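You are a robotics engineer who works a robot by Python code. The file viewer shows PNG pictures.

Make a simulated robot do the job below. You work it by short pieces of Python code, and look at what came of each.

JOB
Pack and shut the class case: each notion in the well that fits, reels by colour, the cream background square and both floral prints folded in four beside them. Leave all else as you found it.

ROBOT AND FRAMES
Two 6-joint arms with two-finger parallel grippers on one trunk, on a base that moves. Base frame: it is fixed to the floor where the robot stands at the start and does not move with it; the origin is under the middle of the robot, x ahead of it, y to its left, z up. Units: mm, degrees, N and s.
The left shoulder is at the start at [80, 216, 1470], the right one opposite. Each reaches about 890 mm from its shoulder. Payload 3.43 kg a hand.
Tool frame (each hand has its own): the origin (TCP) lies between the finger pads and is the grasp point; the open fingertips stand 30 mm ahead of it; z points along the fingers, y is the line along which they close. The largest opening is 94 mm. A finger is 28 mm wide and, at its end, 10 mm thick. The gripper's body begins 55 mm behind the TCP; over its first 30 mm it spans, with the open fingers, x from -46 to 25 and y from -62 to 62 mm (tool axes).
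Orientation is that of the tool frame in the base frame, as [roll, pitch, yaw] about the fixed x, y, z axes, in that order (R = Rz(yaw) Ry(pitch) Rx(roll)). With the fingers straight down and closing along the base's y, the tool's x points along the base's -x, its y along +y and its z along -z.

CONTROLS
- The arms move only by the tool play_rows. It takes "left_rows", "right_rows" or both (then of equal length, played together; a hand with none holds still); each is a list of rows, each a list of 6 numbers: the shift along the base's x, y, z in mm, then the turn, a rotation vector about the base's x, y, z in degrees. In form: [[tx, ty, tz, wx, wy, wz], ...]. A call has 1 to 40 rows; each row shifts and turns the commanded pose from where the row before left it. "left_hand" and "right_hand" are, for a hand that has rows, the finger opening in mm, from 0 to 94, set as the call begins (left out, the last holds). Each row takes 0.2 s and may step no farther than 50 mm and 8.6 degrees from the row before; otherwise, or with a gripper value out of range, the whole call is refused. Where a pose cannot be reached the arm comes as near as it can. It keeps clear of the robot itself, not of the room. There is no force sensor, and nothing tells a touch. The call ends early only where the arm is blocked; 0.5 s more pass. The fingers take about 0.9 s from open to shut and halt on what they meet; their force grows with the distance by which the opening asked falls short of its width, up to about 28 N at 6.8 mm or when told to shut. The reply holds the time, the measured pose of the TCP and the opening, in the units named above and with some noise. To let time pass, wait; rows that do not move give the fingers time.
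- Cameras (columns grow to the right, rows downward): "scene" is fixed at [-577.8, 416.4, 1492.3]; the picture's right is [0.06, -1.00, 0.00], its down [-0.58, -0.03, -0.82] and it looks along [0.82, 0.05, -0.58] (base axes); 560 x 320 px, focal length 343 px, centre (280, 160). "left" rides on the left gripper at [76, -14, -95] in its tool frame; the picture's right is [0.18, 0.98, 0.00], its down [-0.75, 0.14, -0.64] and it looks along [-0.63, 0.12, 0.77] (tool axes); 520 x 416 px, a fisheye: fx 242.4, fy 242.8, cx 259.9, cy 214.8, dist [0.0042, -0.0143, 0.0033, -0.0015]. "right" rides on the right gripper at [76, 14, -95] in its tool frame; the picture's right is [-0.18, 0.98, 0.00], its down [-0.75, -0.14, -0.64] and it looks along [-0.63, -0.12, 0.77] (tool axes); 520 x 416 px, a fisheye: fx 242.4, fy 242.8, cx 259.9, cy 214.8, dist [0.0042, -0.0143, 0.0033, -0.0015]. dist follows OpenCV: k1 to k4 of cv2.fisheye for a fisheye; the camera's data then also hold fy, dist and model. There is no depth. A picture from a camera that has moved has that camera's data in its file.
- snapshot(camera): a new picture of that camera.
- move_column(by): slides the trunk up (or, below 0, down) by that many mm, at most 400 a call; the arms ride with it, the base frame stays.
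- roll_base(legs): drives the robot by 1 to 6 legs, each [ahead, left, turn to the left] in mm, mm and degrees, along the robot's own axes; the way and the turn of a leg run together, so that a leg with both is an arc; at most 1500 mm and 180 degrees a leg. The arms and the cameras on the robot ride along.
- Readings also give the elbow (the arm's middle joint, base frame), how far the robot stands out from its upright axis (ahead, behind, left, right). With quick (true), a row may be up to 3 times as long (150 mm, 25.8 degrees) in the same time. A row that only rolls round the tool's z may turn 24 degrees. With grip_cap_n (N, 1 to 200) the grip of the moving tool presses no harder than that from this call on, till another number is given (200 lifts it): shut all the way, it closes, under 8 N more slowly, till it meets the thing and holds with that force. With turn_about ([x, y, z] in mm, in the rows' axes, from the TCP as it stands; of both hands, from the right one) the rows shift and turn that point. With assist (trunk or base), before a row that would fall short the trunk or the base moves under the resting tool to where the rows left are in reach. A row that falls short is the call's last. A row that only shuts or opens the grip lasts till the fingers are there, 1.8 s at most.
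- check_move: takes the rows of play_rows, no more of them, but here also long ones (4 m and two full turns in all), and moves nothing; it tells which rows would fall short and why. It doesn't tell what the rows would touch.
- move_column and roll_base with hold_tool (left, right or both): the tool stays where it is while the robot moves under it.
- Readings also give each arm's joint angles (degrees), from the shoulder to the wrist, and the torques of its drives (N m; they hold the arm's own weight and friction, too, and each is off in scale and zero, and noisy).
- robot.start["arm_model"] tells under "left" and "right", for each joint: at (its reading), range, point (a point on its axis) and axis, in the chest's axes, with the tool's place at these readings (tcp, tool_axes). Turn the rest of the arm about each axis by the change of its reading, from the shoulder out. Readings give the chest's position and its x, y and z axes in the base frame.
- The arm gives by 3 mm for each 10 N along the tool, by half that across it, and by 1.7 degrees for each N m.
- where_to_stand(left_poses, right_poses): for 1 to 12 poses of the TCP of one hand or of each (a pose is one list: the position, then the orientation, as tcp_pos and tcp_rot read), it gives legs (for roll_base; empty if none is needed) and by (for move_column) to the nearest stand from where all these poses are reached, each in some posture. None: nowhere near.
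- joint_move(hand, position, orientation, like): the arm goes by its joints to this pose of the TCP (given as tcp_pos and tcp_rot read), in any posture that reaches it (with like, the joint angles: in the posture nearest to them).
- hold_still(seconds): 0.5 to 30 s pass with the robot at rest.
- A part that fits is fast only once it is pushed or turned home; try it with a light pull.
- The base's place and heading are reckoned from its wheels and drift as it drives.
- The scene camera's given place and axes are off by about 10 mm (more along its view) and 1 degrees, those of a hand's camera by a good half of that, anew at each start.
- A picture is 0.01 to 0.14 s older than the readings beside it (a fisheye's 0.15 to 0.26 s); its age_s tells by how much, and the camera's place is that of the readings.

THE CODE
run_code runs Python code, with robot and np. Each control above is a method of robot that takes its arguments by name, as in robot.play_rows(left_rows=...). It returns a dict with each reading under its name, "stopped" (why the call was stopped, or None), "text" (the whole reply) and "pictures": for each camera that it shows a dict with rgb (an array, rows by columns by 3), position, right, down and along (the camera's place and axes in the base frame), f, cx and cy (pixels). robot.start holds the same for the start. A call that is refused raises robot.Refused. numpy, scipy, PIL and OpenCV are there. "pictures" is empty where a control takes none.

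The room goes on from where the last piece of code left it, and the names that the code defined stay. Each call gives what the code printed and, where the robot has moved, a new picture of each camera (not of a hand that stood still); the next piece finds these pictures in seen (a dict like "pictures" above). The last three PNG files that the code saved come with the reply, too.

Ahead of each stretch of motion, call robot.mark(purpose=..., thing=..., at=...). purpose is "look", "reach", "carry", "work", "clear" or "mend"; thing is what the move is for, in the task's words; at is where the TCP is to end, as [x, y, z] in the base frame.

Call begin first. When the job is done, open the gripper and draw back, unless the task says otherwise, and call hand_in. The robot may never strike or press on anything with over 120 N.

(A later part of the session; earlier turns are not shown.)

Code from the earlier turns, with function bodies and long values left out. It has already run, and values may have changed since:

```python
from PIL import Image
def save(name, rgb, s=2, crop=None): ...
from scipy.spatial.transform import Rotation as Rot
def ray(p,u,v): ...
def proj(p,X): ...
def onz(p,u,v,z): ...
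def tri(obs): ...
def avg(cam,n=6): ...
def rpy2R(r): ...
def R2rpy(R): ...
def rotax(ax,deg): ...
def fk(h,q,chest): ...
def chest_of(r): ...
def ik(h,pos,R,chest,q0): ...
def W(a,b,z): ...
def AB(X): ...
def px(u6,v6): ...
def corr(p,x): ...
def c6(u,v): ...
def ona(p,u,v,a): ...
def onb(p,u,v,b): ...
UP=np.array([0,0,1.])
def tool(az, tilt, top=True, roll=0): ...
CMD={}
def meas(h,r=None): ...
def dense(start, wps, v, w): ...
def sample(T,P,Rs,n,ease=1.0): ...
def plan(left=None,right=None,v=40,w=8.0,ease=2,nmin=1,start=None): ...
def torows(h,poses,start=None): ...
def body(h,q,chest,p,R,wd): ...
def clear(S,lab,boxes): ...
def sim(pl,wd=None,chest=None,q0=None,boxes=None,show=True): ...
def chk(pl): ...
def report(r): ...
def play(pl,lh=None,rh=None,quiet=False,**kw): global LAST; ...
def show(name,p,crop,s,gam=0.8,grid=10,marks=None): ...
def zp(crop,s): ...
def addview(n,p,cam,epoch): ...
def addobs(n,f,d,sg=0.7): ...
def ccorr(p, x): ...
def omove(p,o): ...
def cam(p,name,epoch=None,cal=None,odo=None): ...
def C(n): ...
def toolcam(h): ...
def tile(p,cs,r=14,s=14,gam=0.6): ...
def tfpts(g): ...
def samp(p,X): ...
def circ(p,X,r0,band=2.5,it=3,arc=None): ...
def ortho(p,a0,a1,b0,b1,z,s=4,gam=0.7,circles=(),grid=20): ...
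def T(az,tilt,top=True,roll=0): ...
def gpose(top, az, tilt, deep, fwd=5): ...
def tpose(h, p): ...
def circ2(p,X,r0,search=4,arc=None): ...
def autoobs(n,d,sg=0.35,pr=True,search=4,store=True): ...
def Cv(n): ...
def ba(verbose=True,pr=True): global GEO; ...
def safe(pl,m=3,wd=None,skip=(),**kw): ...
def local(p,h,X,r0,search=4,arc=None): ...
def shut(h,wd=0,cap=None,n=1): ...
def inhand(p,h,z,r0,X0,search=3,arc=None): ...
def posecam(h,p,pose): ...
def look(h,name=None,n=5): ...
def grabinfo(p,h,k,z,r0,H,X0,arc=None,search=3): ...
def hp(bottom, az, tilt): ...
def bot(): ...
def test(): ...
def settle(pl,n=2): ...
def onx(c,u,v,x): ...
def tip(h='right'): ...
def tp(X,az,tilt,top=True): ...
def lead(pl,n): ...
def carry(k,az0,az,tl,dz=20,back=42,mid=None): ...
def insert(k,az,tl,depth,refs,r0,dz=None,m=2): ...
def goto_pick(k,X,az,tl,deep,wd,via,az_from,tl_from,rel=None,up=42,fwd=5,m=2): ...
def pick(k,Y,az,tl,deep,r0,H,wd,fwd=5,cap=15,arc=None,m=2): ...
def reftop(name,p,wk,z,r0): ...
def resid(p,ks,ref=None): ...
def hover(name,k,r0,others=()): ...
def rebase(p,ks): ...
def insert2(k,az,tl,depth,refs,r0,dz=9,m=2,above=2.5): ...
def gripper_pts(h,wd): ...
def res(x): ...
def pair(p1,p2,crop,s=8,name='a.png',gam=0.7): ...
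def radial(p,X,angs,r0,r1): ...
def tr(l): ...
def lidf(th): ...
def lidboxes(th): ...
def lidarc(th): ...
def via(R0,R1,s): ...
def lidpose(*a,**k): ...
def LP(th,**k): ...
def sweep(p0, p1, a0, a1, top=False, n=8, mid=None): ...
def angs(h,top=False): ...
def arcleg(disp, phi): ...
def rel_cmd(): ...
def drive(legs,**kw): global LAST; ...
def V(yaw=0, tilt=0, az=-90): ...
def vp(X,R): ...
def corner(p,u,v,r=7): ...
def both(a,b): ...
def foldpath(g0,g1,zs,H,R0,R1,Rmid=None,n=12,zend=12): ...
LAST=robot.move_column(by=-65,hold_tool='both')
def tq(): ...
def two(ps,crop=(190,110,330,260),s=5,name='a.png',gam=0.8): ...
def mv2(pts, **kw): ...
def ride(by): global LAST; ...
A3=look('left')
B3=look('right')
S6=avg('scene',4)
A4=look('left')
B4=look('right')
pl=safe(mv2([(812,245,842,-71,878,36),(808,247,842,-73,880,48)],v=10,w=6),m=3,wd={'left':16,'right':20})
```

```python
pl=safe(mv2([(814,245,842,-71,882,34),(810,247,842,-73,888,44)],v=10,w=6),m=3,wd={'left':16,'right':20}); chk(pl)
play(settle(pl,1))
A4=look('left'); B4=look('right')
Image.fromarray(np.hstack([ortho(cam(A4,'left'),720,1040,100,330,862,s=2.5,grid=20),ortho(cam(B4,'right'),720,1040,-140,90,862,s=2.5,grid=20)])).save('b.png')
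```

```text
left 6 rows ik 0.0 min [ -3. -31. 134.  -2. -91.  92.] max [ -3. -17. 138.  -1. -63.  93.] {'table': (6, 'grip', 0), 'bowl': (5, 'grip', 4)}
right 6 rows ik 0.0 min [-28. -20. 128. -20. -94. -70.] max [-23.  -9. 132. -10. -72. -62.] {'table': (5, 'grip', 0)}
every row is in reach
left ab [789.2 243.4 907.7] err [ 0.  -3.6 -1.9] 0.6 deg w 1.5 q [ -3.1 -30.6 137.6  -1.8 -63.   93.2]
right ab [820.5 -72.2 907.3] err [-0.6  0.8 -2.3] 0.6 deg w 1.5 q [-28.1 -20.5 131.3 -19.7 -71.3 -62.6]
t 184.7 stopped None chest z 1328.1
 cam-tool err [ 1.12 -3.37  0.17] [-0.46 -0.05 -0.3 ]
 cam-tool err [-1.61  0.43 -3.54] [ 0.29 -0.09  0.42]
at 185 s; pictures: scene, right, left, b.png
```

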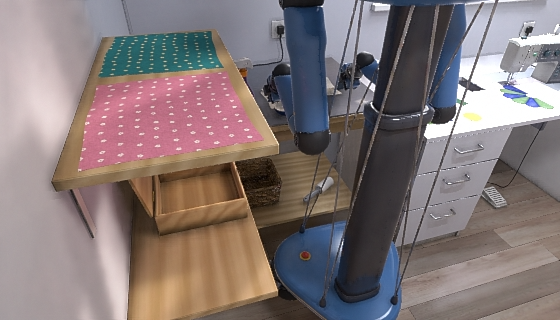

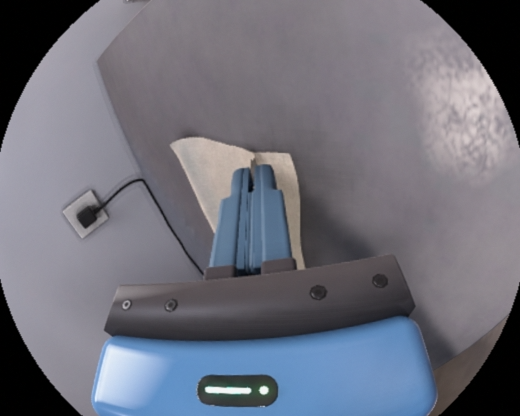

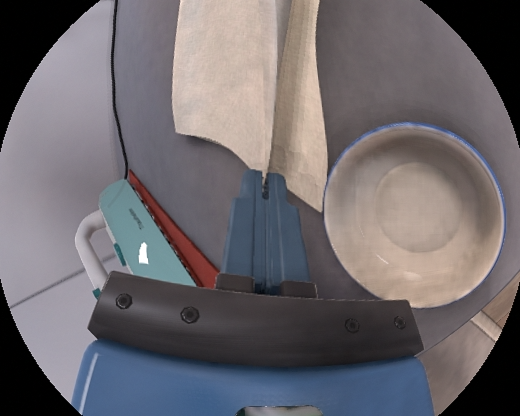

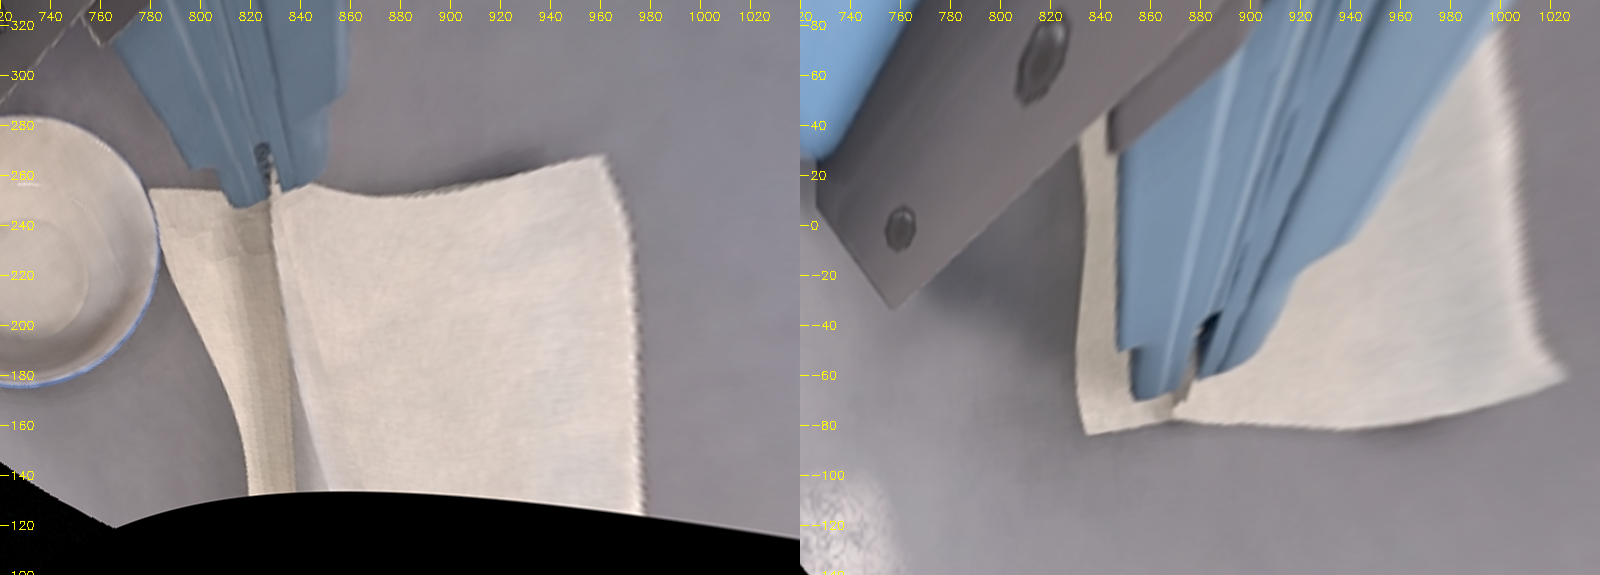

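```python
play(safe(plan(left=[vp(W(810,243,878),V(0,36))],right=[vp(W(842,-69,872),V(0,38))],v=12,ease=1),m=2,wd={'left':12,'right':16}),quiet=True)
robot.mark(purpose='clear',thing='cream background square',at=list(W(810,243,920)))
play({h:[CMD[h]] for h in CMD},lh=12,rh=18,quiet=True)
pl=safe(plan(left=[vp(W(808,243,905),V(0,34))+(14,),vp(W(850,205,945),V(0,26))],right=[vp(W(838,-69,900),V(0,36))+(14,),vp(W(870,-80,945),V(0,26))],v=30),m=3,wd={'left':12,'right':18})
play(settle(pl))
A5=look('left'); B5=look('right')
Image.fromarray(np.hstack([ortho(cam(A5,'left'),720,1060,-130,310,862,s=2.2,grid=20),ortho(cam(B5,'right'),720,1060,-130,310,862,s=2.2,grid=20)])).save('b.png')
```

```text
left 3 rows ik 0.0 min [ -4. -29. 137.  -2. -76.  93.] max [ -3. -25. 138.  -2. -67.  93.] {'table': (11, 'grip', 2), 'bowl': (5, 'grip', 1)}
right 3 rows ik 0.0 min [-28. -19. 129. -19. -78. -65.] max [-27. -17. 131. -17. -74. -63.] {'table': (3, 'grip', 2)}
left 7 rows ik 0.0 min [ -11.  -25.  137.   -5. -108.   93.] max [ -4.  -4. 141.  -2. -77.  98.] {'table': (14, 'grip', 0), 'bowl': (5, 'grip', 0)}
right 7 rows ik 0.0 min [ -27.  -17.  130.  -16. -108.  -76.] max [-19.   0. 134.  -9. -79. -65.] {'table': (5, 'grip', 0)}
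left ab [835.9 204.6 971.4] err [-0.9 -0.4 -0.6] 0.3 deg w 12.1 q [ -11.1   -4.5  137.8   -5.3 -107.5   98.5]
right ab [855.7 -82.7 969.6] err [-1.1 -2.7 -2.4] 0.3 deg w 17.8 q [ -18.9   -0.1  132.6   -8.8 -107.3  -75.8]
t 188.8 stopped None chest z 1328.8
 cam-tool err [-0.93 -2.11 -1.09] [ 0.11 -0.13  0.24]
 cam-tool err [-0.87 -2.12 -2.13] [-0.31 -0.24  0.1 ]
at 189 s; pictures: scene, right, left, b.png
```

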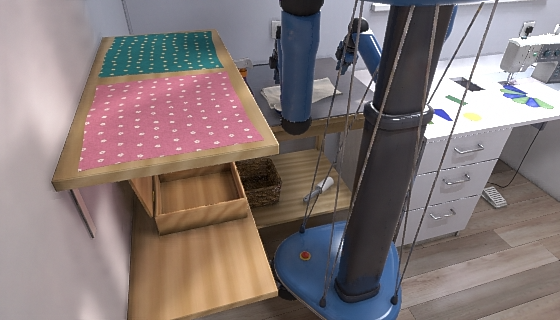

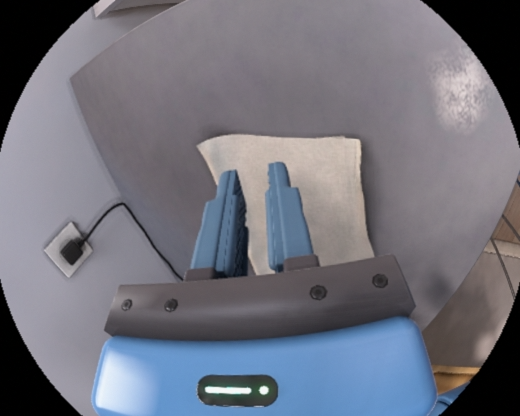

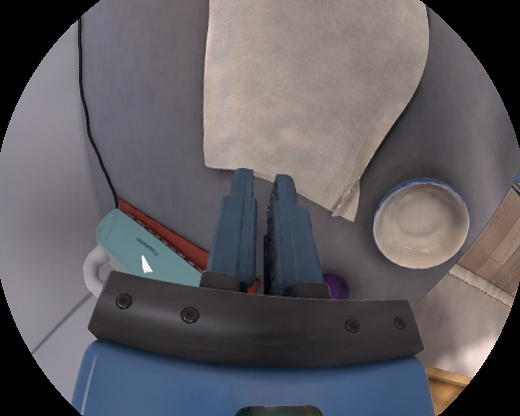

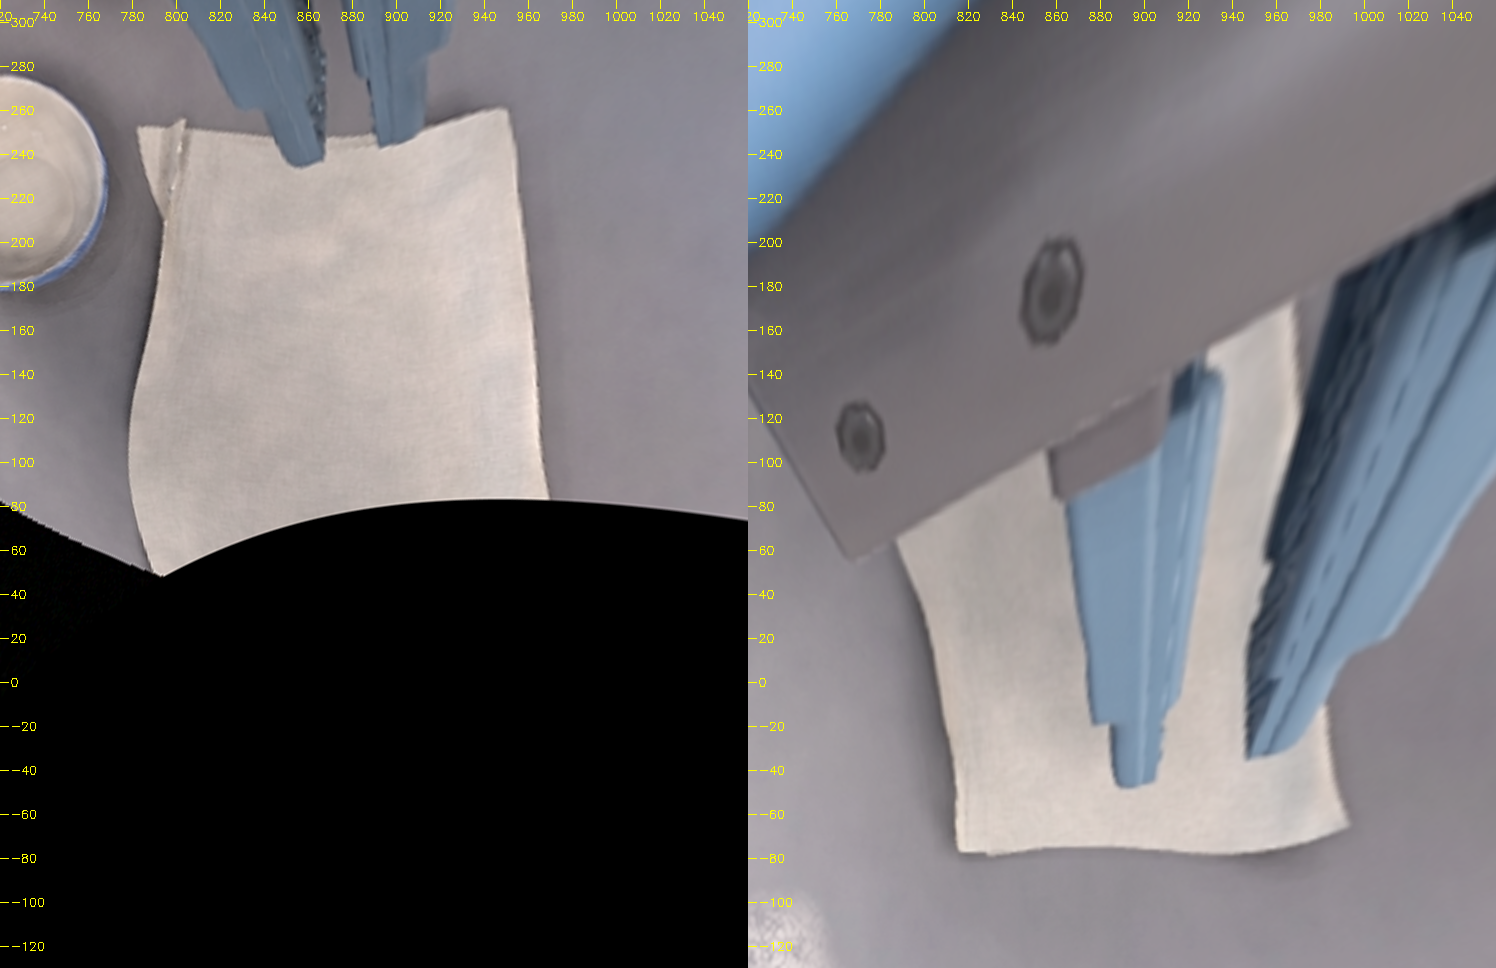

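```python
RL_=V(-87,20,-87); RR_=V(93)
gL=W(839,90,0); gR=W(952,96,0)
def blend(h,X1,R1,n=6,mid=None):
    X0=tip(h); R0=CMD[h][1]; out=[]
    for s in np.linspace(0,1,n+1)[1:]:
        X=X0*(1-s)+X1*s+(0 if mid is None else 4*s*(1-s)*mid); out.append(vp(X,via(R0,R1,s)))
    return out
pl=plan(left=blend('left',gL+UP*885,RL_),right=blend('right',gR+UP*882,RR_,mid=W(20,-10,0)),v=35,w=7.5)
sim(pl,wd={'left':40,'right':40}); chk(pl)
```

```text
left 15 rows ikerr 0.0 end [ -31.8   -0.5  123.   -11.7 -105.6   29.9] 
   min [ -32.   -4.  123.  -12. -108.   30.] max [ -11.   -0.  137.   -5. -106.   97.] maxstep 5.0 
   {'table': (21, 'grip', 14), 'bowl': (45, 'grip', 6), 'bottle': (73, 'grip', 0), 'head': (75, 'grip', 0)}
right 15 rows ikerr 0.0 end [ -30.2   33.    76.6    0.  -109.6 -152.7] 
   min [ -30.    1.   77.   -8. -111. -153.] max [ -19.   33.  132.    1. -108.  -77.] maxstep 6.0 
   {'table': (23, 'grip', 14)}
   arm-arm -10
every row is in reach
at 189 s; pictures: scene
```

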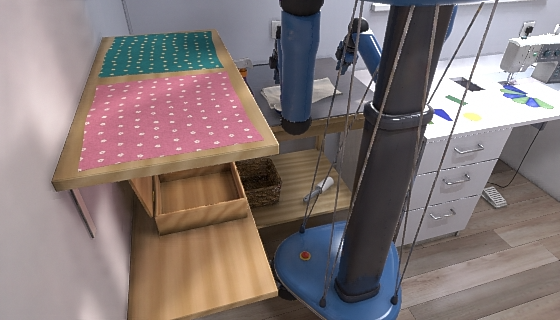

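```python
def armarm(pl,wd=None,chest=None):
    chest=chest or chest_of(LAST); q={h:np.array(LAST[h+'_joint angles'],float) for h in CMD}; n=len(next(iter(pl.values()))); out=[]
    for i in range(n):
        B={}
        for h in CMD:
            p,R=pl[h][i] if h in pl else CMD[h]; q[h],e=ik(h,p,R,chest,q[h]); B[h]=body(h,q[h],chest,p,R,(wd or {}).get(h,LAST[h+'_width']))
        A,Bb=B['left'][0],B['right'][0]; D=np.linalg.norm(A[:,None,:3]-Bb[None,:,:3],axis=2)-A[:,None,3]-Bb[None,:,3]; j,k=np.unravel_index(D.argmin(),D.shape)
        out.append((round(float(D.min())),B['left'][1][j],int(j),B['right'][1][k],int(k)))
    return out
print(armarm(pl,{'left':40,'right':40})); print(len(gripper_pts('left',40)))
```

```text
[(135, 'grip', 192, 'grip', 128), (125, 'grip', 192, 'grip', 128), (115, 'grip', 192, 'grip', 128), (108, 'grip', 192, 'grip', 131), (105, 'grip', 192, 'grip', 131), (103, 'grip', 192, 'fore', 200), (92, 'grip', 165, 'grip', 124), (81, 'grip', 150, 'grip', 121), (61, 'grip', 120, 'grip', 121), (43, 'grip', 120, 'grip', 121), (35, 'grip', 120, 'grip', 124), (24, 'grip', 180, 'fore', 200), (2, 'grip', 180, 'fore', 199), (-10, 'grip', 180, 'fore', 199), (-10, 'grip', 180, 'fore', 199)]
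196
at 189 s; pictures: none, as the robot has not moved
```

```python
_gp2=gripper_pts
def gripper_pts(h,wd):
    G=_gp2(h,wd); m=(np.abs(G[:,1])==52)&(G[:,2]<-90); G[m,1]=np.sign(G[m,1])*43; return G
cp,cR=chest_of(LAST)
for dz in (0,60,110):
    for lean,laz in ((20,-87),(28,-87),(34,-87)):
        RL_=V(-87,lean,laz); pl1={'left':[vp(gL+UP*865,RL_)],'right':[vp(gR+UP*860,RR_)]}
        ch=(cp+UP*dz,cR); print(dz,lean,armarm(pl1,{'left':40,'right':40},ch),ik('right',*pl1['right'][0],ch,[-30,33,0,76,0,-100,-150]))
```

```text
0 20 [(-1, 'grip', 180, 'fore', 199)] (array([ -30.2,   32.3,    0. ,   73.9,    0. , -106.1, -152.7]), 6.108531035993501e-08)
0 28 [(2, 'grip', 180, 'fore', 198)] (array([ -30.2,   32.3,    0. ,   73.9,    0. , -106.1, -152.7]), 6.108531035993501e-08)
0 34 [(7, 'grip', 180, 'fore', 198)] (array([ -30.2,   32.3,    0. ,   73.9,    0. , -106.1, -152.7]), 6.108531035993501e-08)
60 20 [(1, 'ball', 196, 'fore', 198)] (array([ -30.2,   31.4,    0. ,   64.5,    0. ,  -95.9, -152.7]), 5.083080210004556e-13)
60 28 [(14, 'ball', 196, 'fore', 197)] (array([ -30.2,   31.4,    0. ,   64.5,    0. ,  -95.9, -152.7]), 5.083080210004556e-13)
60 34 [(23, 'ball', 196, 'fore', 197)] (array([ -30.2,   31.4,    0. ,   64.5,    0. ,  -95.9, -152.7]), 5.083080210004556e-13)
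110 20 [(3, 'ball', 196, 'fore', 198)] (array([ -30.2,   32.4,    0. ,   53.7,    0. ,  -86.2, -152.7]), 6.209401823508016e-08)
110 28 [(20, 'ball', 196, 'fore', 197)] (array([ -30.2,   32.4,    0. ,   53.7,    0. ,  -86.2, -152.7]), 6.209401823508016e-08)
110 34 [(32, 'ball', 196, 'fore', 197)] (array([ -30.2,   32.4,    0. ,   53.7,    0. ,  -86.2, -152.7]), 6.209401823508016e-08)
at 189 s; pictures: none, as the robot has not moved
```

```python
robot.mark(purpose='reach',thing='cream background square, middle of the strip',at=list(gR+UP*890))
LAST=robot.move_column(by=80,hold_tool='both')
RL_=V(-87,30,-87); gL=W(838,90,0)
pl=plan(left=blend('left',gL+UP*890,RL_),right=blend('right',gR+UP*883,RR_,mid=W(20,-10,0)),v=35,w=7.5)
safe(pl,wd={'left':40,'right':40}); aa=armarm(pl,{'left':40,'right':40}); print(min(aa)); assert min(aa)[0]>10
play(settle(pl),lh=40,rh=40)
A6=look('left'); B6=look('right')
Image.fromarray(np.hstack([ortho(cam(A6,'left'),720,1060,-130,310,862,s=2.2,grid=20),ortho(cam(B6,'right'),720,1060,-130,310,862,s=2.2,grid=20)])).save('b.png')
```

```text
left 15 rows ik 0.0 min [-36. -12. 115. -19. -91.  38.] max [-11. -10. 128.  -5. -82.  98.] {}
right 15 rows ik 0.0 min [ -30.   -6.   65.   -8.  -98. -153.] max [-19.  31. 123.   1. -92. -75.] {}
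(17, 'ball', 196, 'fore', 197)
left ab [821.7  87.5 915.3] err [-1.3 -1.8 -0.7] 0.2 deg w 39.7 q [-36.3  -9.8 115.1 -18.7 -81.7  38.2]
right ab [951.3  94.  910.8] err [-0.7 -2.  -2.2] 0.2 deg w 39.5 q [ -30.1   31.2   65.1    0.2  -96.3 -152.7]
t 194.2 stopped None chest z 1408.6
 cam-tool err [-1.41 -1.66 -0.17] [-0.01 -0.07  0.09]
 cam-tool err [-1.53 -2.14 -2.81] [ 0.23  0.03 -0.13]
at 194 s; pictures: scene, right, left, b.png
```

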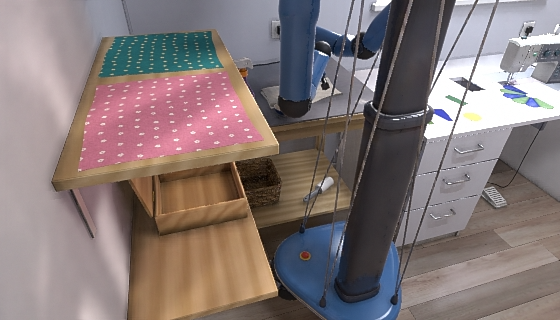

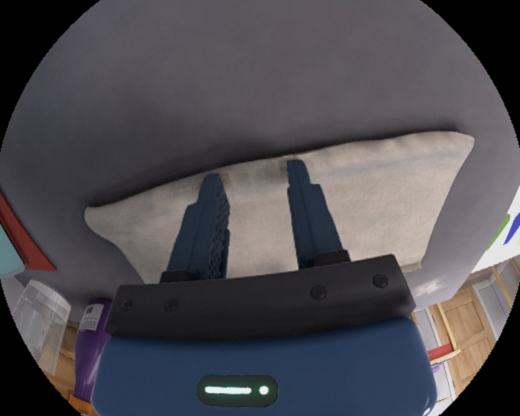

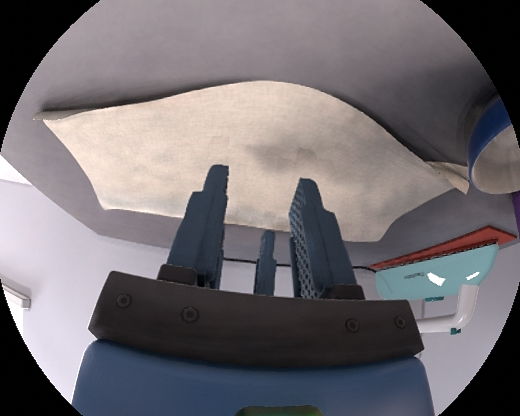

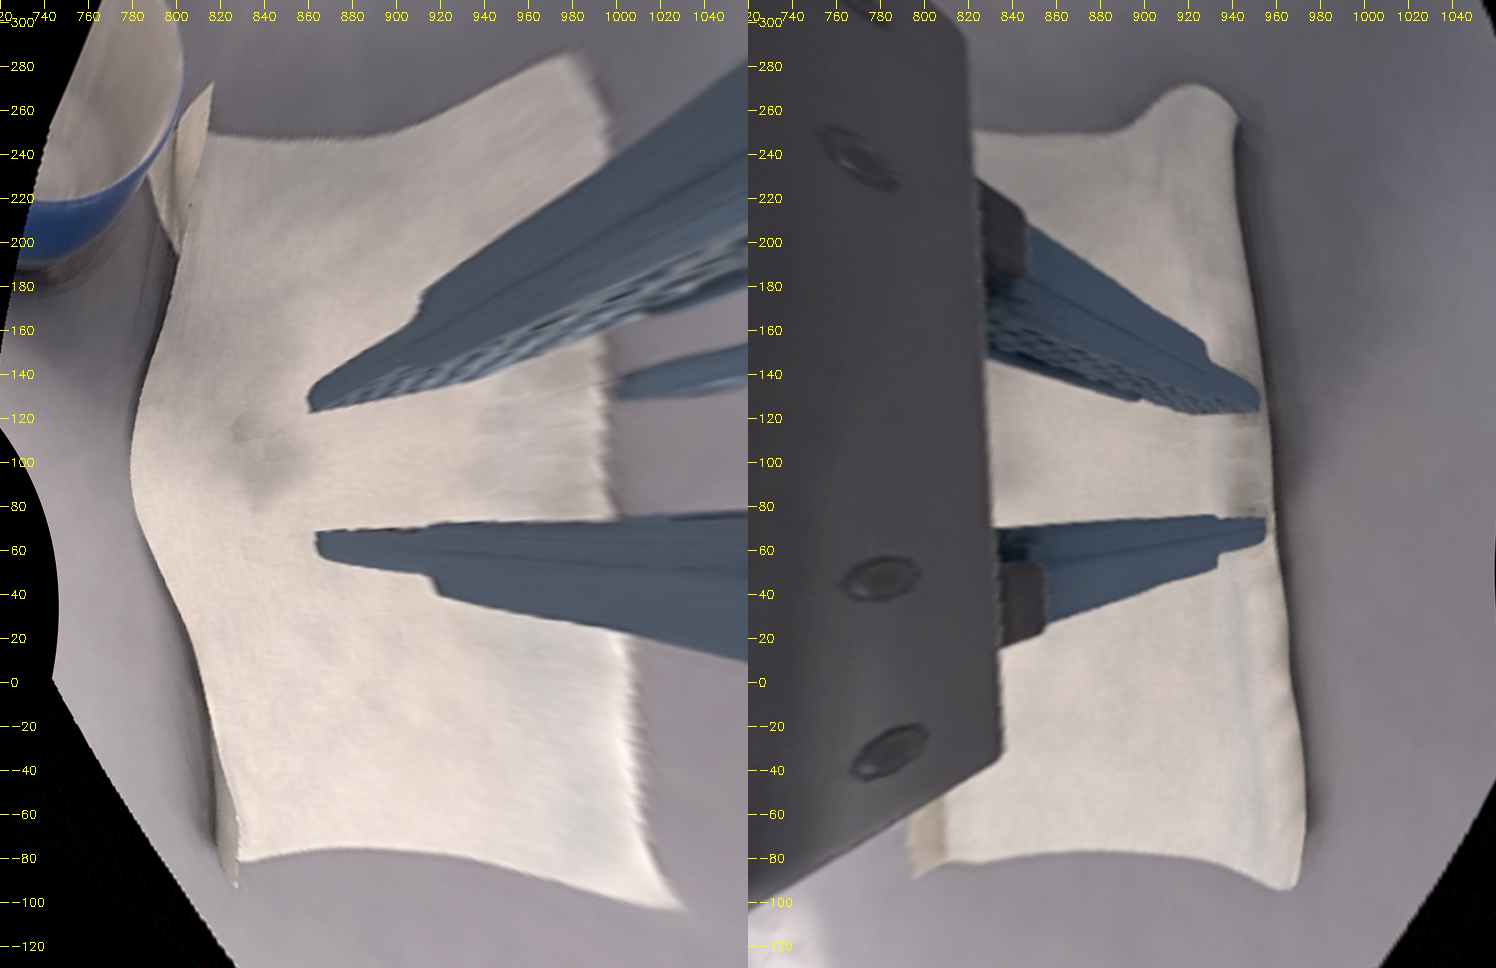

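```python
gR=W(950,95,0); gL=W(838,90,0)
play(settle(plan(left=[vp(gL+UP*872,RL_),vp(gL+UP*864.5,RL_)+(4,)],right=[vp(gR+UP*867,RR_),vp(gR+UP*859.5,RR_)+(4,)],v=12,ease=1),1)); tq()
robot.mark(purpose='work',thing='cream background square, second fold',at=list(gR+UP*1100))
play({h:[CMD[h]]*3 for h in CMD},lh=0,rh=0); tq()
A7=look('left'); B7=look('right'); two((A7,B7),crop=(160,70,360,260),s=4)
```

```text
left ab [822.6  88.4 893.5] err [-0.4 -0.8  3. ] 0.5 deg w 39.7 q [-36.3 -10.2 111.3 -19.2 -77.6  39.8]
right ab [949.6  92.6 891. ] err [-0.4 -2.4  1.5] 0.1 deg w 39.6 q [ -30.1   31.1   61.6    0.   -92.6 -152.7]
t 195.5 stopped None chest z 1409.1
[[0.2, 3.4, 3.4, 0.1, -0.2, 0.4], [-0.4, 13.1, 3.7, 0.1, 0.4, 0.0]]
left ab [823.1  87.8 893.5] err [ 0.  -1.4  3. ] 0.5 deg w 3.5 q [-36.3 -10.3 111.4 -19.2 -77.3  39.4]
right ab [949.4  92.4 891. ] err [-0.6 -2.6  1.5] 0.3 deg w 7.5 q [ -30.1   30.9   62.     0.2  -92.6 -152.7]
t 201.1 stopped None chest z 1408.8
[[1.4, 3.3, 2.9, -0.3, -0.5, 0.2], [0.1, 12.1, 2.9, -0.2, 0.4, 0.0]]
 cam-tool err [-1.35 -2.83  4.21] [ 0.2  -0.58 -0.17]
 cam-tool err [-1.18 -1.55  1.13] [ 0.26 -0.24 -0.14]
at 201 s; pictures: scene, right, left, a.png
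```

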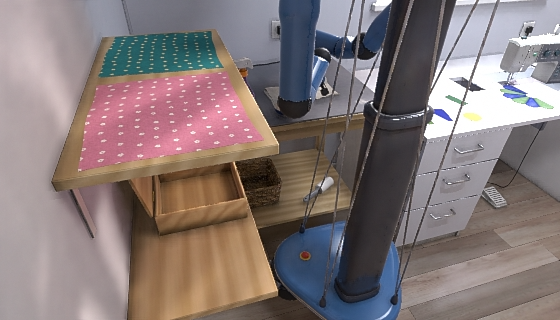

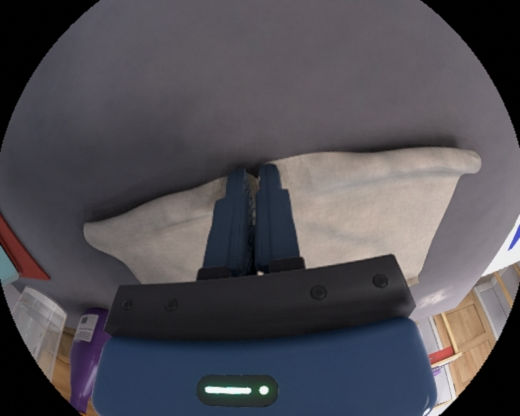

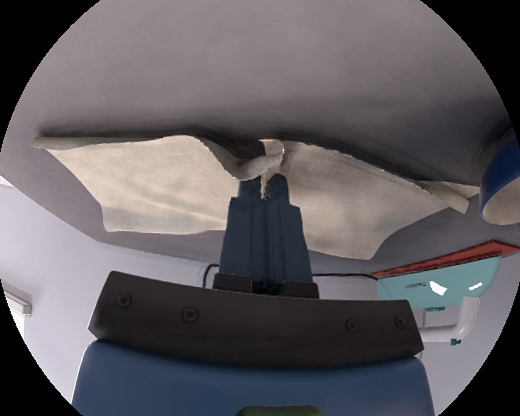

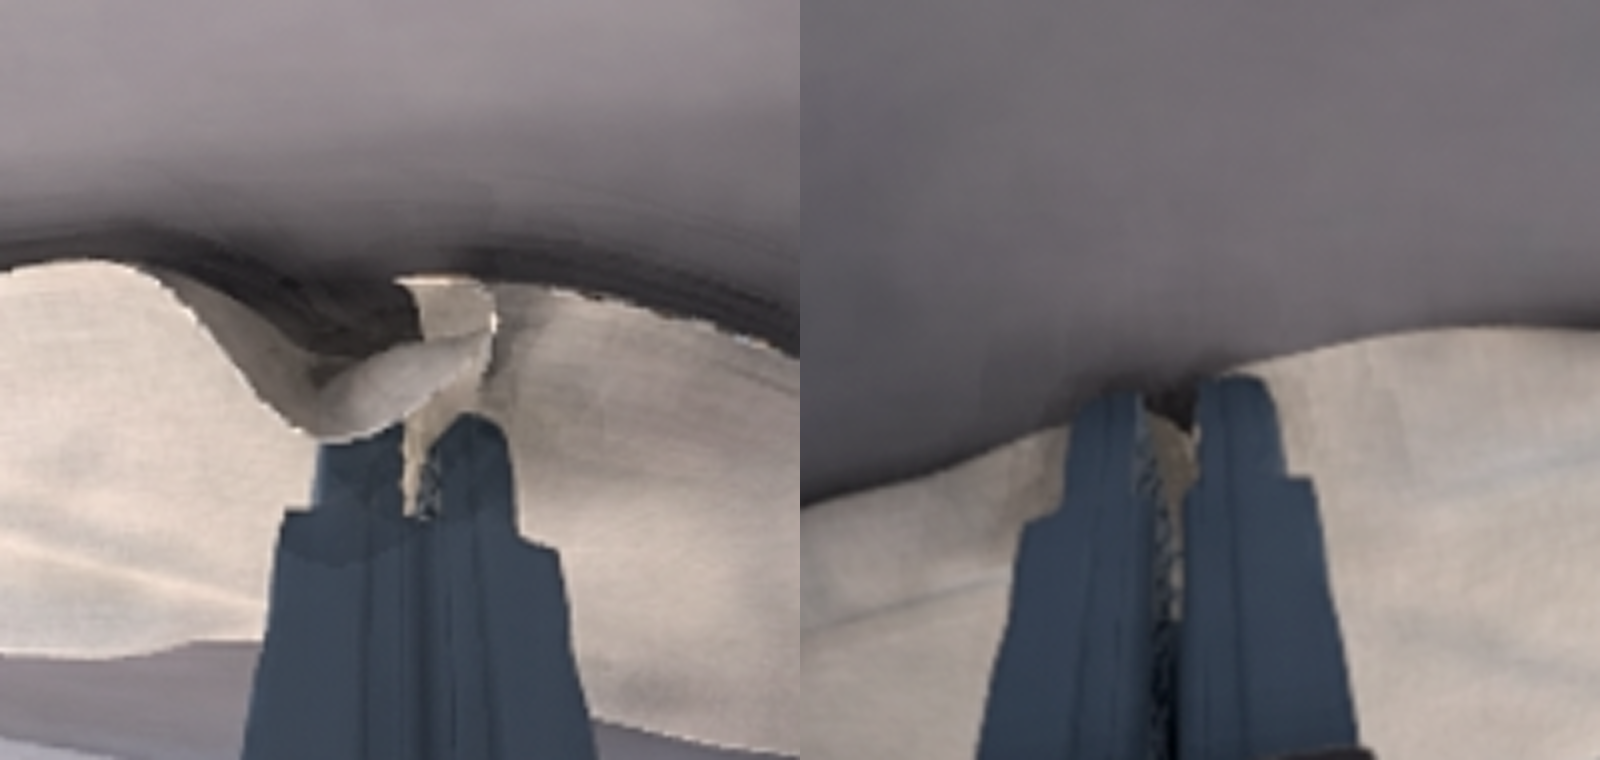

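```python
A7=posecam('left',avg('left',16),CMD['left'])
show('a.png',A7,(170,110,350,210),9,gam=0.4)
show('b.png',A6,(20,60,500,230),3.3,gam=0.45)
c=cam(A7,'left'); print(AB(c['position']),[AB(onz(c,u,v,860.5)) for u,v in [(240,160),(243,165),(250,152),(258,150)]])
```

```text
[711.3  69.4 928.5] [array([816. ,  74.3, 860.5]), array([820.3,  76.5, 860.5]), array([807.4,  78. , 860.5]), array([804.6,  81.4, 860.5])]
at 201 s; pictures: a.png, b.png
```

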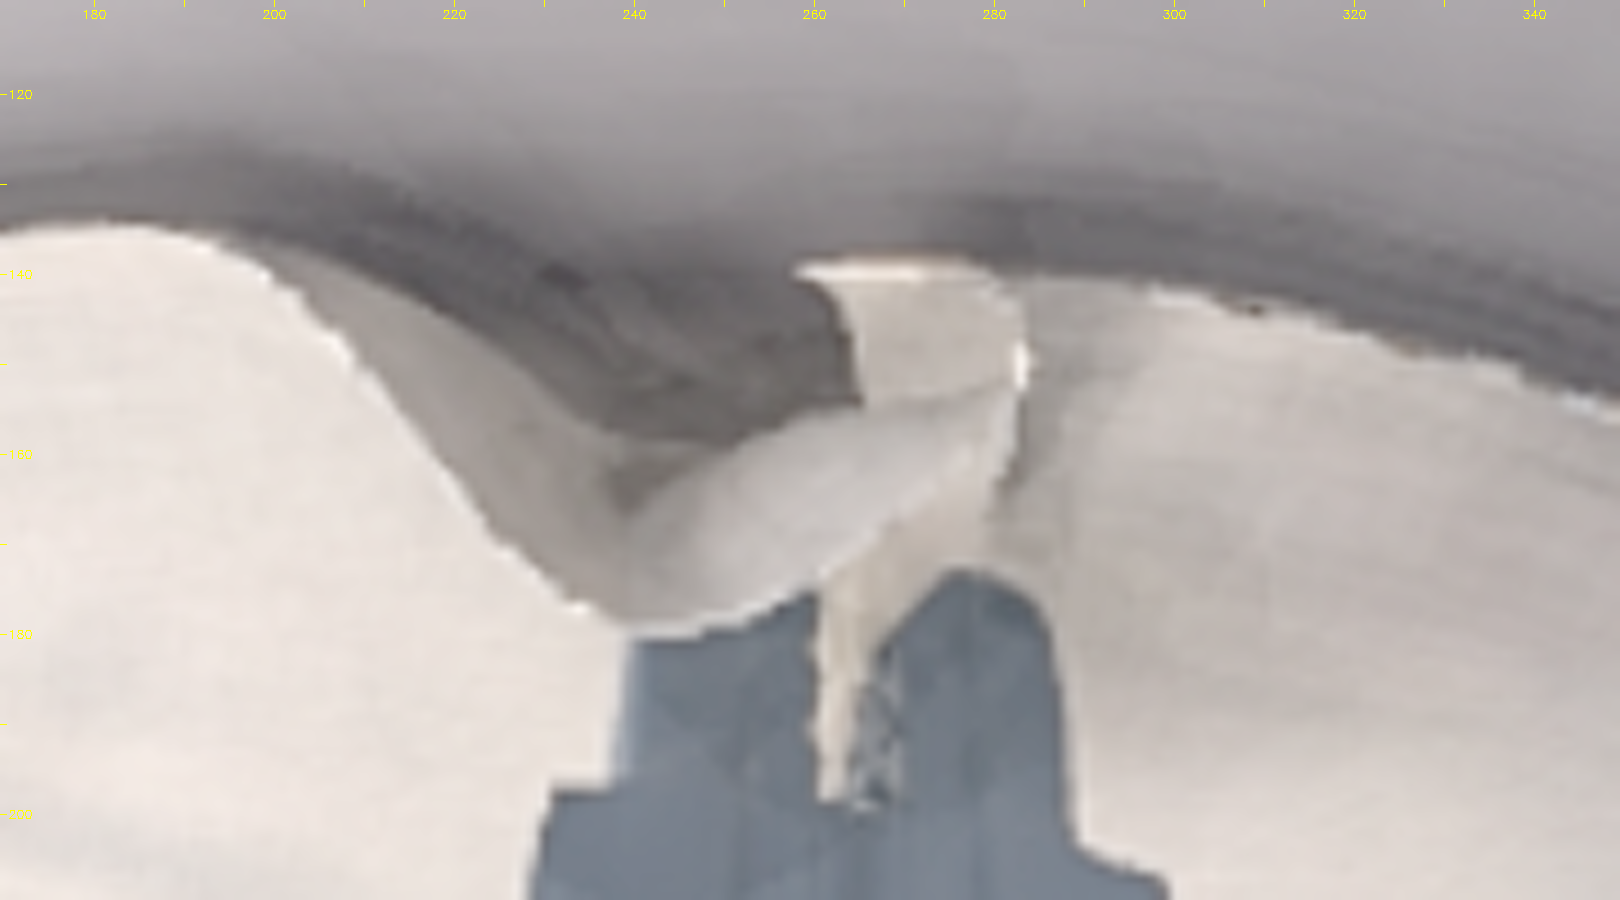

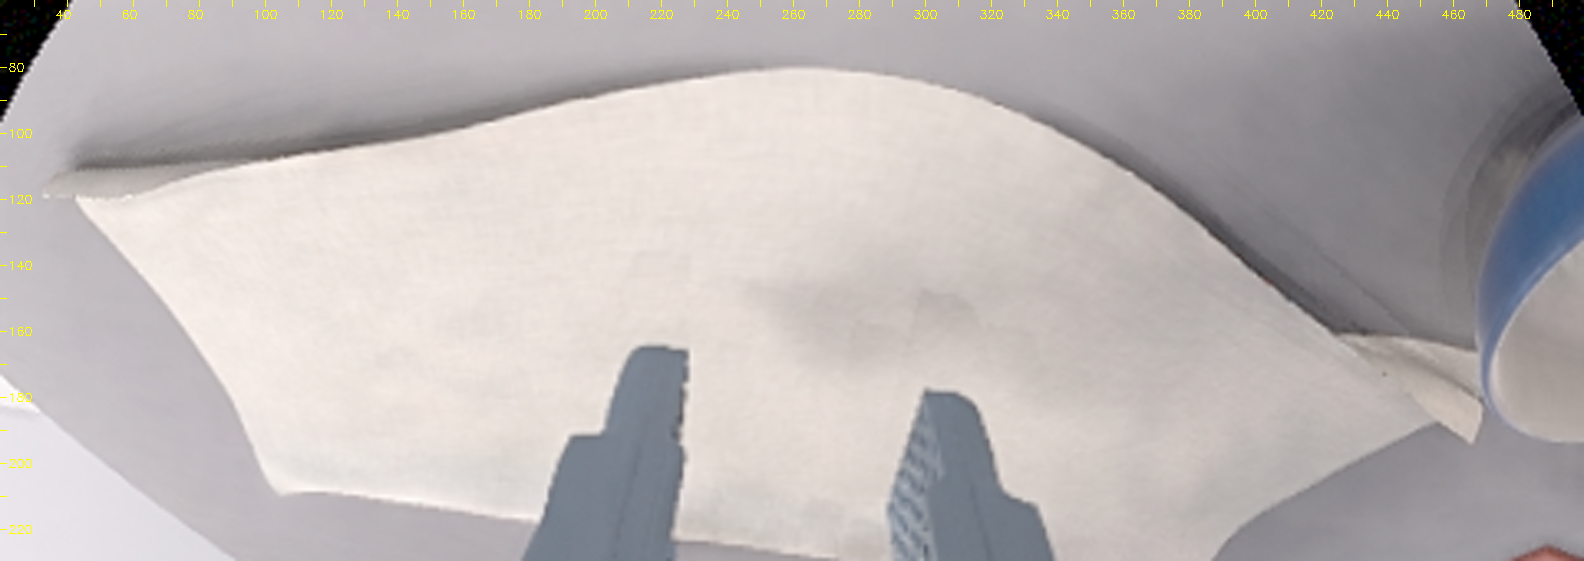

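```python
play(settle(safe(plan(left=[vp(gL+UP*912,RL_)],right=[vp(gR+UP*905,RR_)],v=14,ease=1.5),m=0),1))
A8=look('left'); B8=look('right'); show('a.png',A8,(60,60,480,260),3.6,gam=0.55)
```

```text
left 5 rows ik 0.0 min [-36. -10. 111. -19. -85.  36.] max [-36.  -9. 118. -18. -78.  39.] {'table': (3, 'grip', 0)}
right 5 rows ik 0.0 min [ -30.   31.   62.    0. -100. -153.] max [ -30.   31.   69.    0.  -93. -153.] {'table': (5, 'grip', 0)}
left ab [823.9  87.8 937.4] err [ 0.9 -1.4 -0.6] 0.3 deg w 3.0 q [-36.2  -9.3 118.5 -18.7 -85.3  36.5]
right ab [948.4  91.8 933.4] err [-1.6 -3.2 -1.6] 0.2 deg w 2.4 q [ -30.1   30.8   69.9    0.2 -100.5 -152.7]
t 202.7 stopped None chest z 1409.6
 cam-tool err [-0.47  0.25 -0.69] [ 0.19 -0.17 -0.17]
 cam-tool err [-0.46 -0.82 -1.82] [ 0.27 -0.05 -0.1 ]
at 203 s; pictures: scene, right, left, a.png
```

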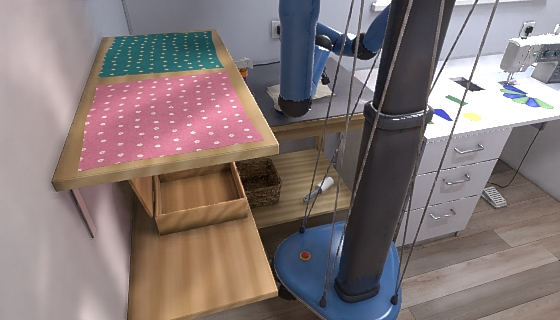

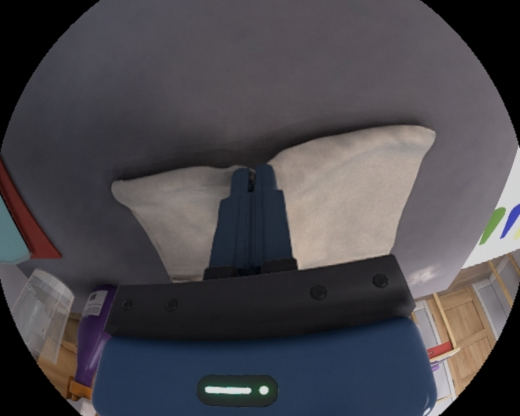

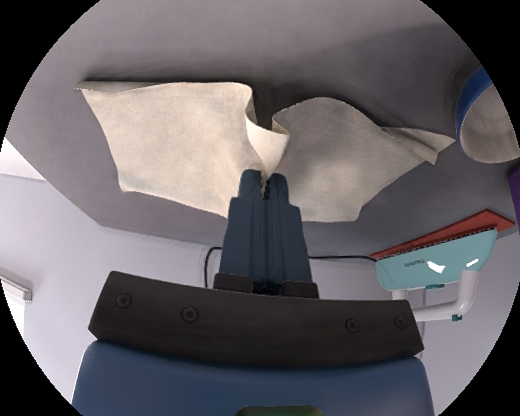

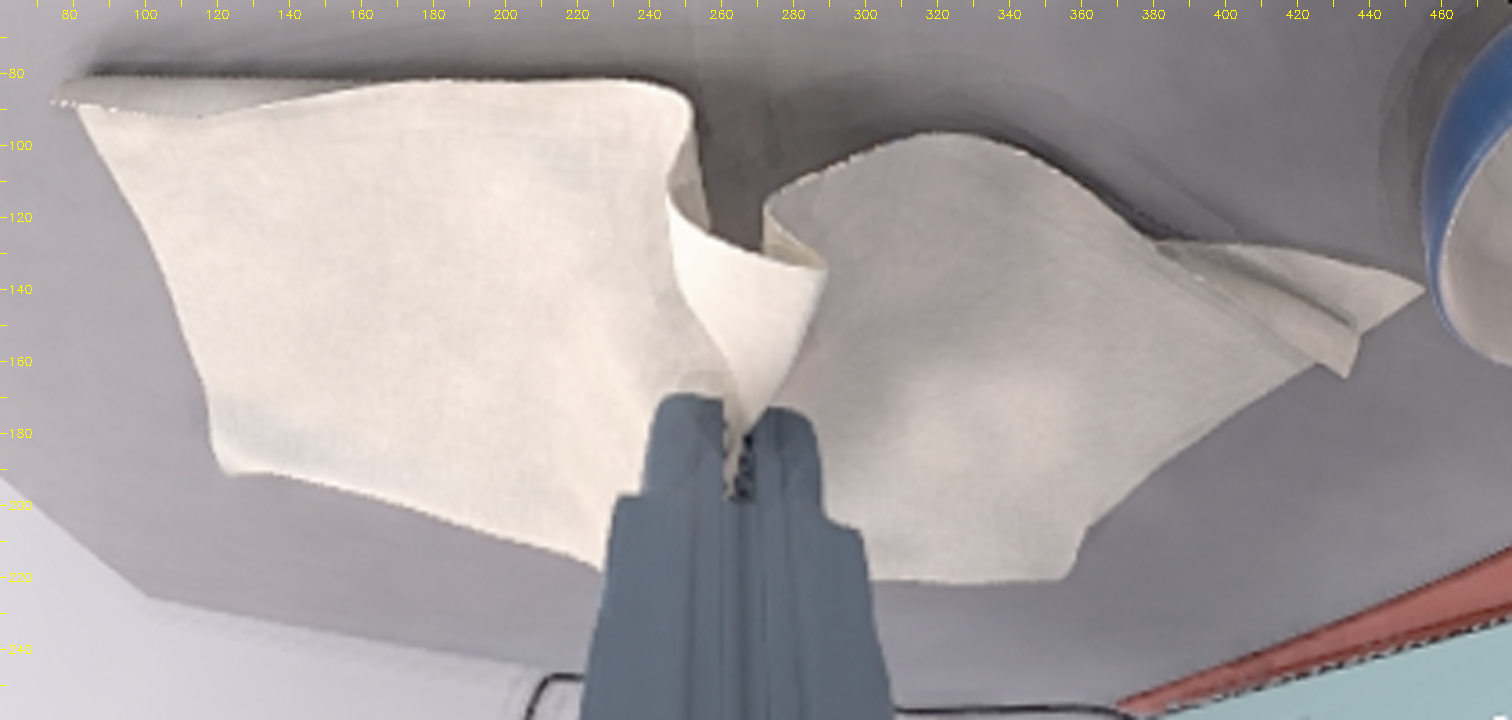

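```python
c=cam(A8,'left'); print('gap sees table up to',AB(onz(c,265,129,860)),'lower NL',AB(onz(c,454,140,861)),'top NL',AB(onz(c,433,164,870)),'NR',AB(onz(c,75,87,865)),AB(onz(c,82,91,866)))
c=cam(B8,'right'); print([AB(onz(c,u,v,868)) for u,v in [(112,183),(435,130)]])
```

```text
gap sees table up to [843.3  89.5 860. ] lower NL [788.  226.3 861. ] top NL [814.  222.7 870. ] NR [814.4 -50.9 865. ] [817.7 -44.8 866. ]
[array([949.8, 226.1, 868. ]), array([965. , -57.4, 868. ])]
at 203 s; pictures: none, as the robot has not moved
```

```python
ride(95)
def pairpose(c,yaw,tilt,leanL,leanR=0,gap=112):
    # c: middle between the two fingertips; yaw: heading (room, from +a, ccw) the pair faces; tilt about the held edge; lean outward
    f=W(np.cos(np.radians(yaw)),np.sin(np.radians(yaw)),0); l=np.cross(UP,f); Q=rotax(l,-tilt); out={}
    for h,s,ln in (('left',1,leanL),('right',-1,leanR)):
        o=l*s; t=np.radians(ln); z=-UP*np.cos(t)-o*np.sin(t); x=o*np.cos(t)-UP*np.sin(t); R=Q@np.column_stack([x,np.cross(z,x),z])
        out[h]=vp(c+o*gap/2+(UP*6*ln/30 if h=='left' else 0),R)
    return out
def pairplan(seq,**kw):
    ps=[pairpose(*s[:5],**({'gap':s[5]} if len(s)>5 else {})) for s in seq]
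    return plan(left=[p['left'] for p in ps],right=[p['right'] for p in ps],**kw)
c0=(tip('left')+tip('right'))/2; c0[2]=tip('right')[2]; print(AB(c0))
pp=pairpose(c0,93,0,30)
for h in CMD: print(AB(pp[h][0]-CMD[h][0]),np.degrees(Rot.from_matrix(pp[h][1]@CMD[h][1].T).magnitude()))
seq=[(W(890,92,1030),93,0,30,0),(W(878,85,1050),80,5,30,0),(W(850,72,1060),55,14,26,0),(W(820,55,1060),28,22,21,0),(W(795,42,1060),0,30,15,0)]
pl=pairplan(seq,v=25,w=6); sim(pl); print(min(armarm(pl))); chk(pl)
```

```text
[ 894.    92.5 1000. ]
[ 0.1 -0.4 -1. ] 6.2869349572558855e-15
[-0.1  0.4  0. ] 8.804392550147472e-15
left 20 rows ikerr 0.0 end [-26.1 -18.8 135.5   1.2 -83.5 -67.7] 
   min [-37. -19. 119. -19. -93. -68.] max [-26.  -9. 136.   1. -84.  36.] maxstep 6.0 
   {}
right 20 rows ikerr 0.0 end [-40.2 -12.9 131.7 -18.9 -94.7 -55.4] 
   min [ -40.  -13.   71.  -19. -110. -153.] max [-24.  31. 132.   7. -95. -55.] maxstep 8.0 
   {}
   arm-arm 6
(6, 'grip', 180, 'fore', 198)
every row is in reach
at 205 s; pictures: scene, right, left
```

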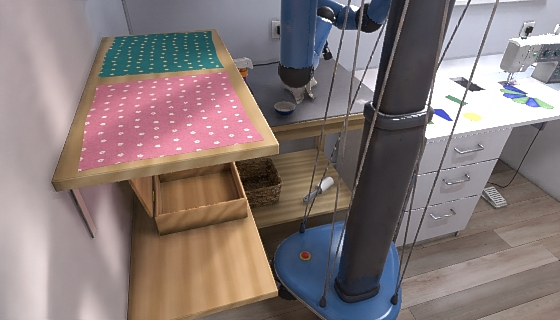

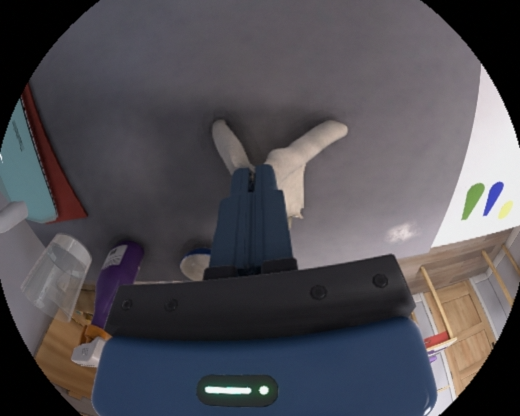

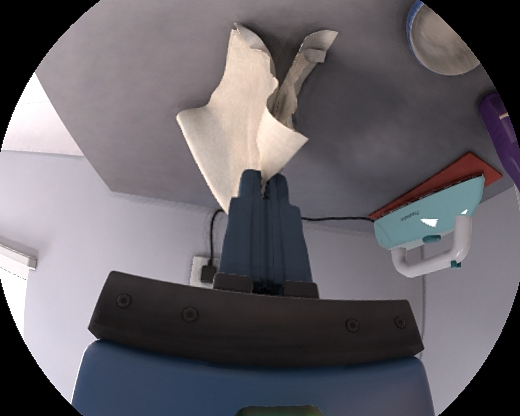

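```python
print([a[0] for a in armarm(pl)])
for seq in ([(W(900,85,1030),90,0,32,0),(W(895,70,1048),72,3,32,0),(W(870,55,1058),48,10,30,0),(W(830,45,1060),22,20,23,0),(W(795,42,1060),0,30,16,0)],
            [(W(905,80,1030),88,0,34,0),(W(900,55,1046),66,0,34,0),(W(875,40,1056),42,8,30,0),(W(830,40,1060),18,20,23,0),(W(795,42,1060),0,30,16,0)]):
    pl=pairplan(seq,v=25,w=6); sim(pl); print([a[0] for a in armarm(pl)])
```

```text
[13, 6, 9, 19, 30, 37, 45, 55, 60, 57, 54, 52, 52, 52, 49, 45, 44, 43, 43, 44]
left 20 rows ikerr 0.0 end [-25.1 -19.1 135.6   2.6 -83.  -68.8] 
   min [-36. -19. 119. -18. -89. -69.] max [-25.  -9. 136.   3. -83.  36.] maxstep 7.0 
   {}
right 20 rows ikerr 0.0 end [-40.2 -12.9 131.7 -18.9 -94.7 -55.4] 
   min [ -40.  -13.   70.  -19. -110. -152.] max [-22.  32. 132.   5. -95. -55.] maxstep 8.0 
   {}
   arm-arm 10
[14, 10, 14, 24, 35, 41, 48, 57, 66, 67, 63, 59, 57, 56, 55, 51, 48, 46, 45, 45]
left 20 rows ikerr 0.0 end [-25.1 -19.1 135.6   2.6 -83.  -68.8] 
   min [-36. -19. 119. -18. -90. -69.] max [-23.  -9. 136.   6. -82.  36.] maxstep 7.0 
   {}
right 20 rows ikerr 0.0 end [-40.2 -12.9 131.7 -18.9 -94.7 -55.4] 
   min [ -40.  -13.   70.  -19. -112. -152.] max [-21.  32. 132.   3. -95. -55.] maxstep 8.0 
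   {}
   arm-arm 12
[15, 12, 18, 28, 36, 43, 49, 56, 65, 68, 67, 62, 59, 57, 56, 53, 50, 47, 46, 45]
at 205 s; pictures: none, as the robot has not moved
```

```python
robot.mark(purpose='carry',thing='cream background square, folded in four',at=list(W(795,42,1086)))
play(settle(pl,1)); A9=look('left'); B9=look('right')
show('a.png',A9,(130,0,400,260),3.5,gam=0.7); show('b.png',B9,(130,0,400,260),3.5,gam=0.7)
```

```text
left ab [ 780.7  104.4 1085.3] err [ 0.1 -1.8 -2.9] 0.2 deg w 2.9 q [-25.2 -19.2 135.4   2.7 -82.8 -68.6]
right ab [ 780.1  -16.9 1083.7] err [ 0.1 -2.9 -2.3] 0.2 deg w 2.3 q [-40.  -13.2 131.6 -18.9 -94.2 -55.2]
t 208.8 stopped None chest z 1504.7
 cam-tool err [-1.27 -0.5  -1.83] [-0.16  0.16  0.08]
 cam-tool err [-1.38 -1.92 -3.12] [ 0.12 -0.01 -0.02]
at 210 s; pictures: scene, right, left, a.png, b.png
```

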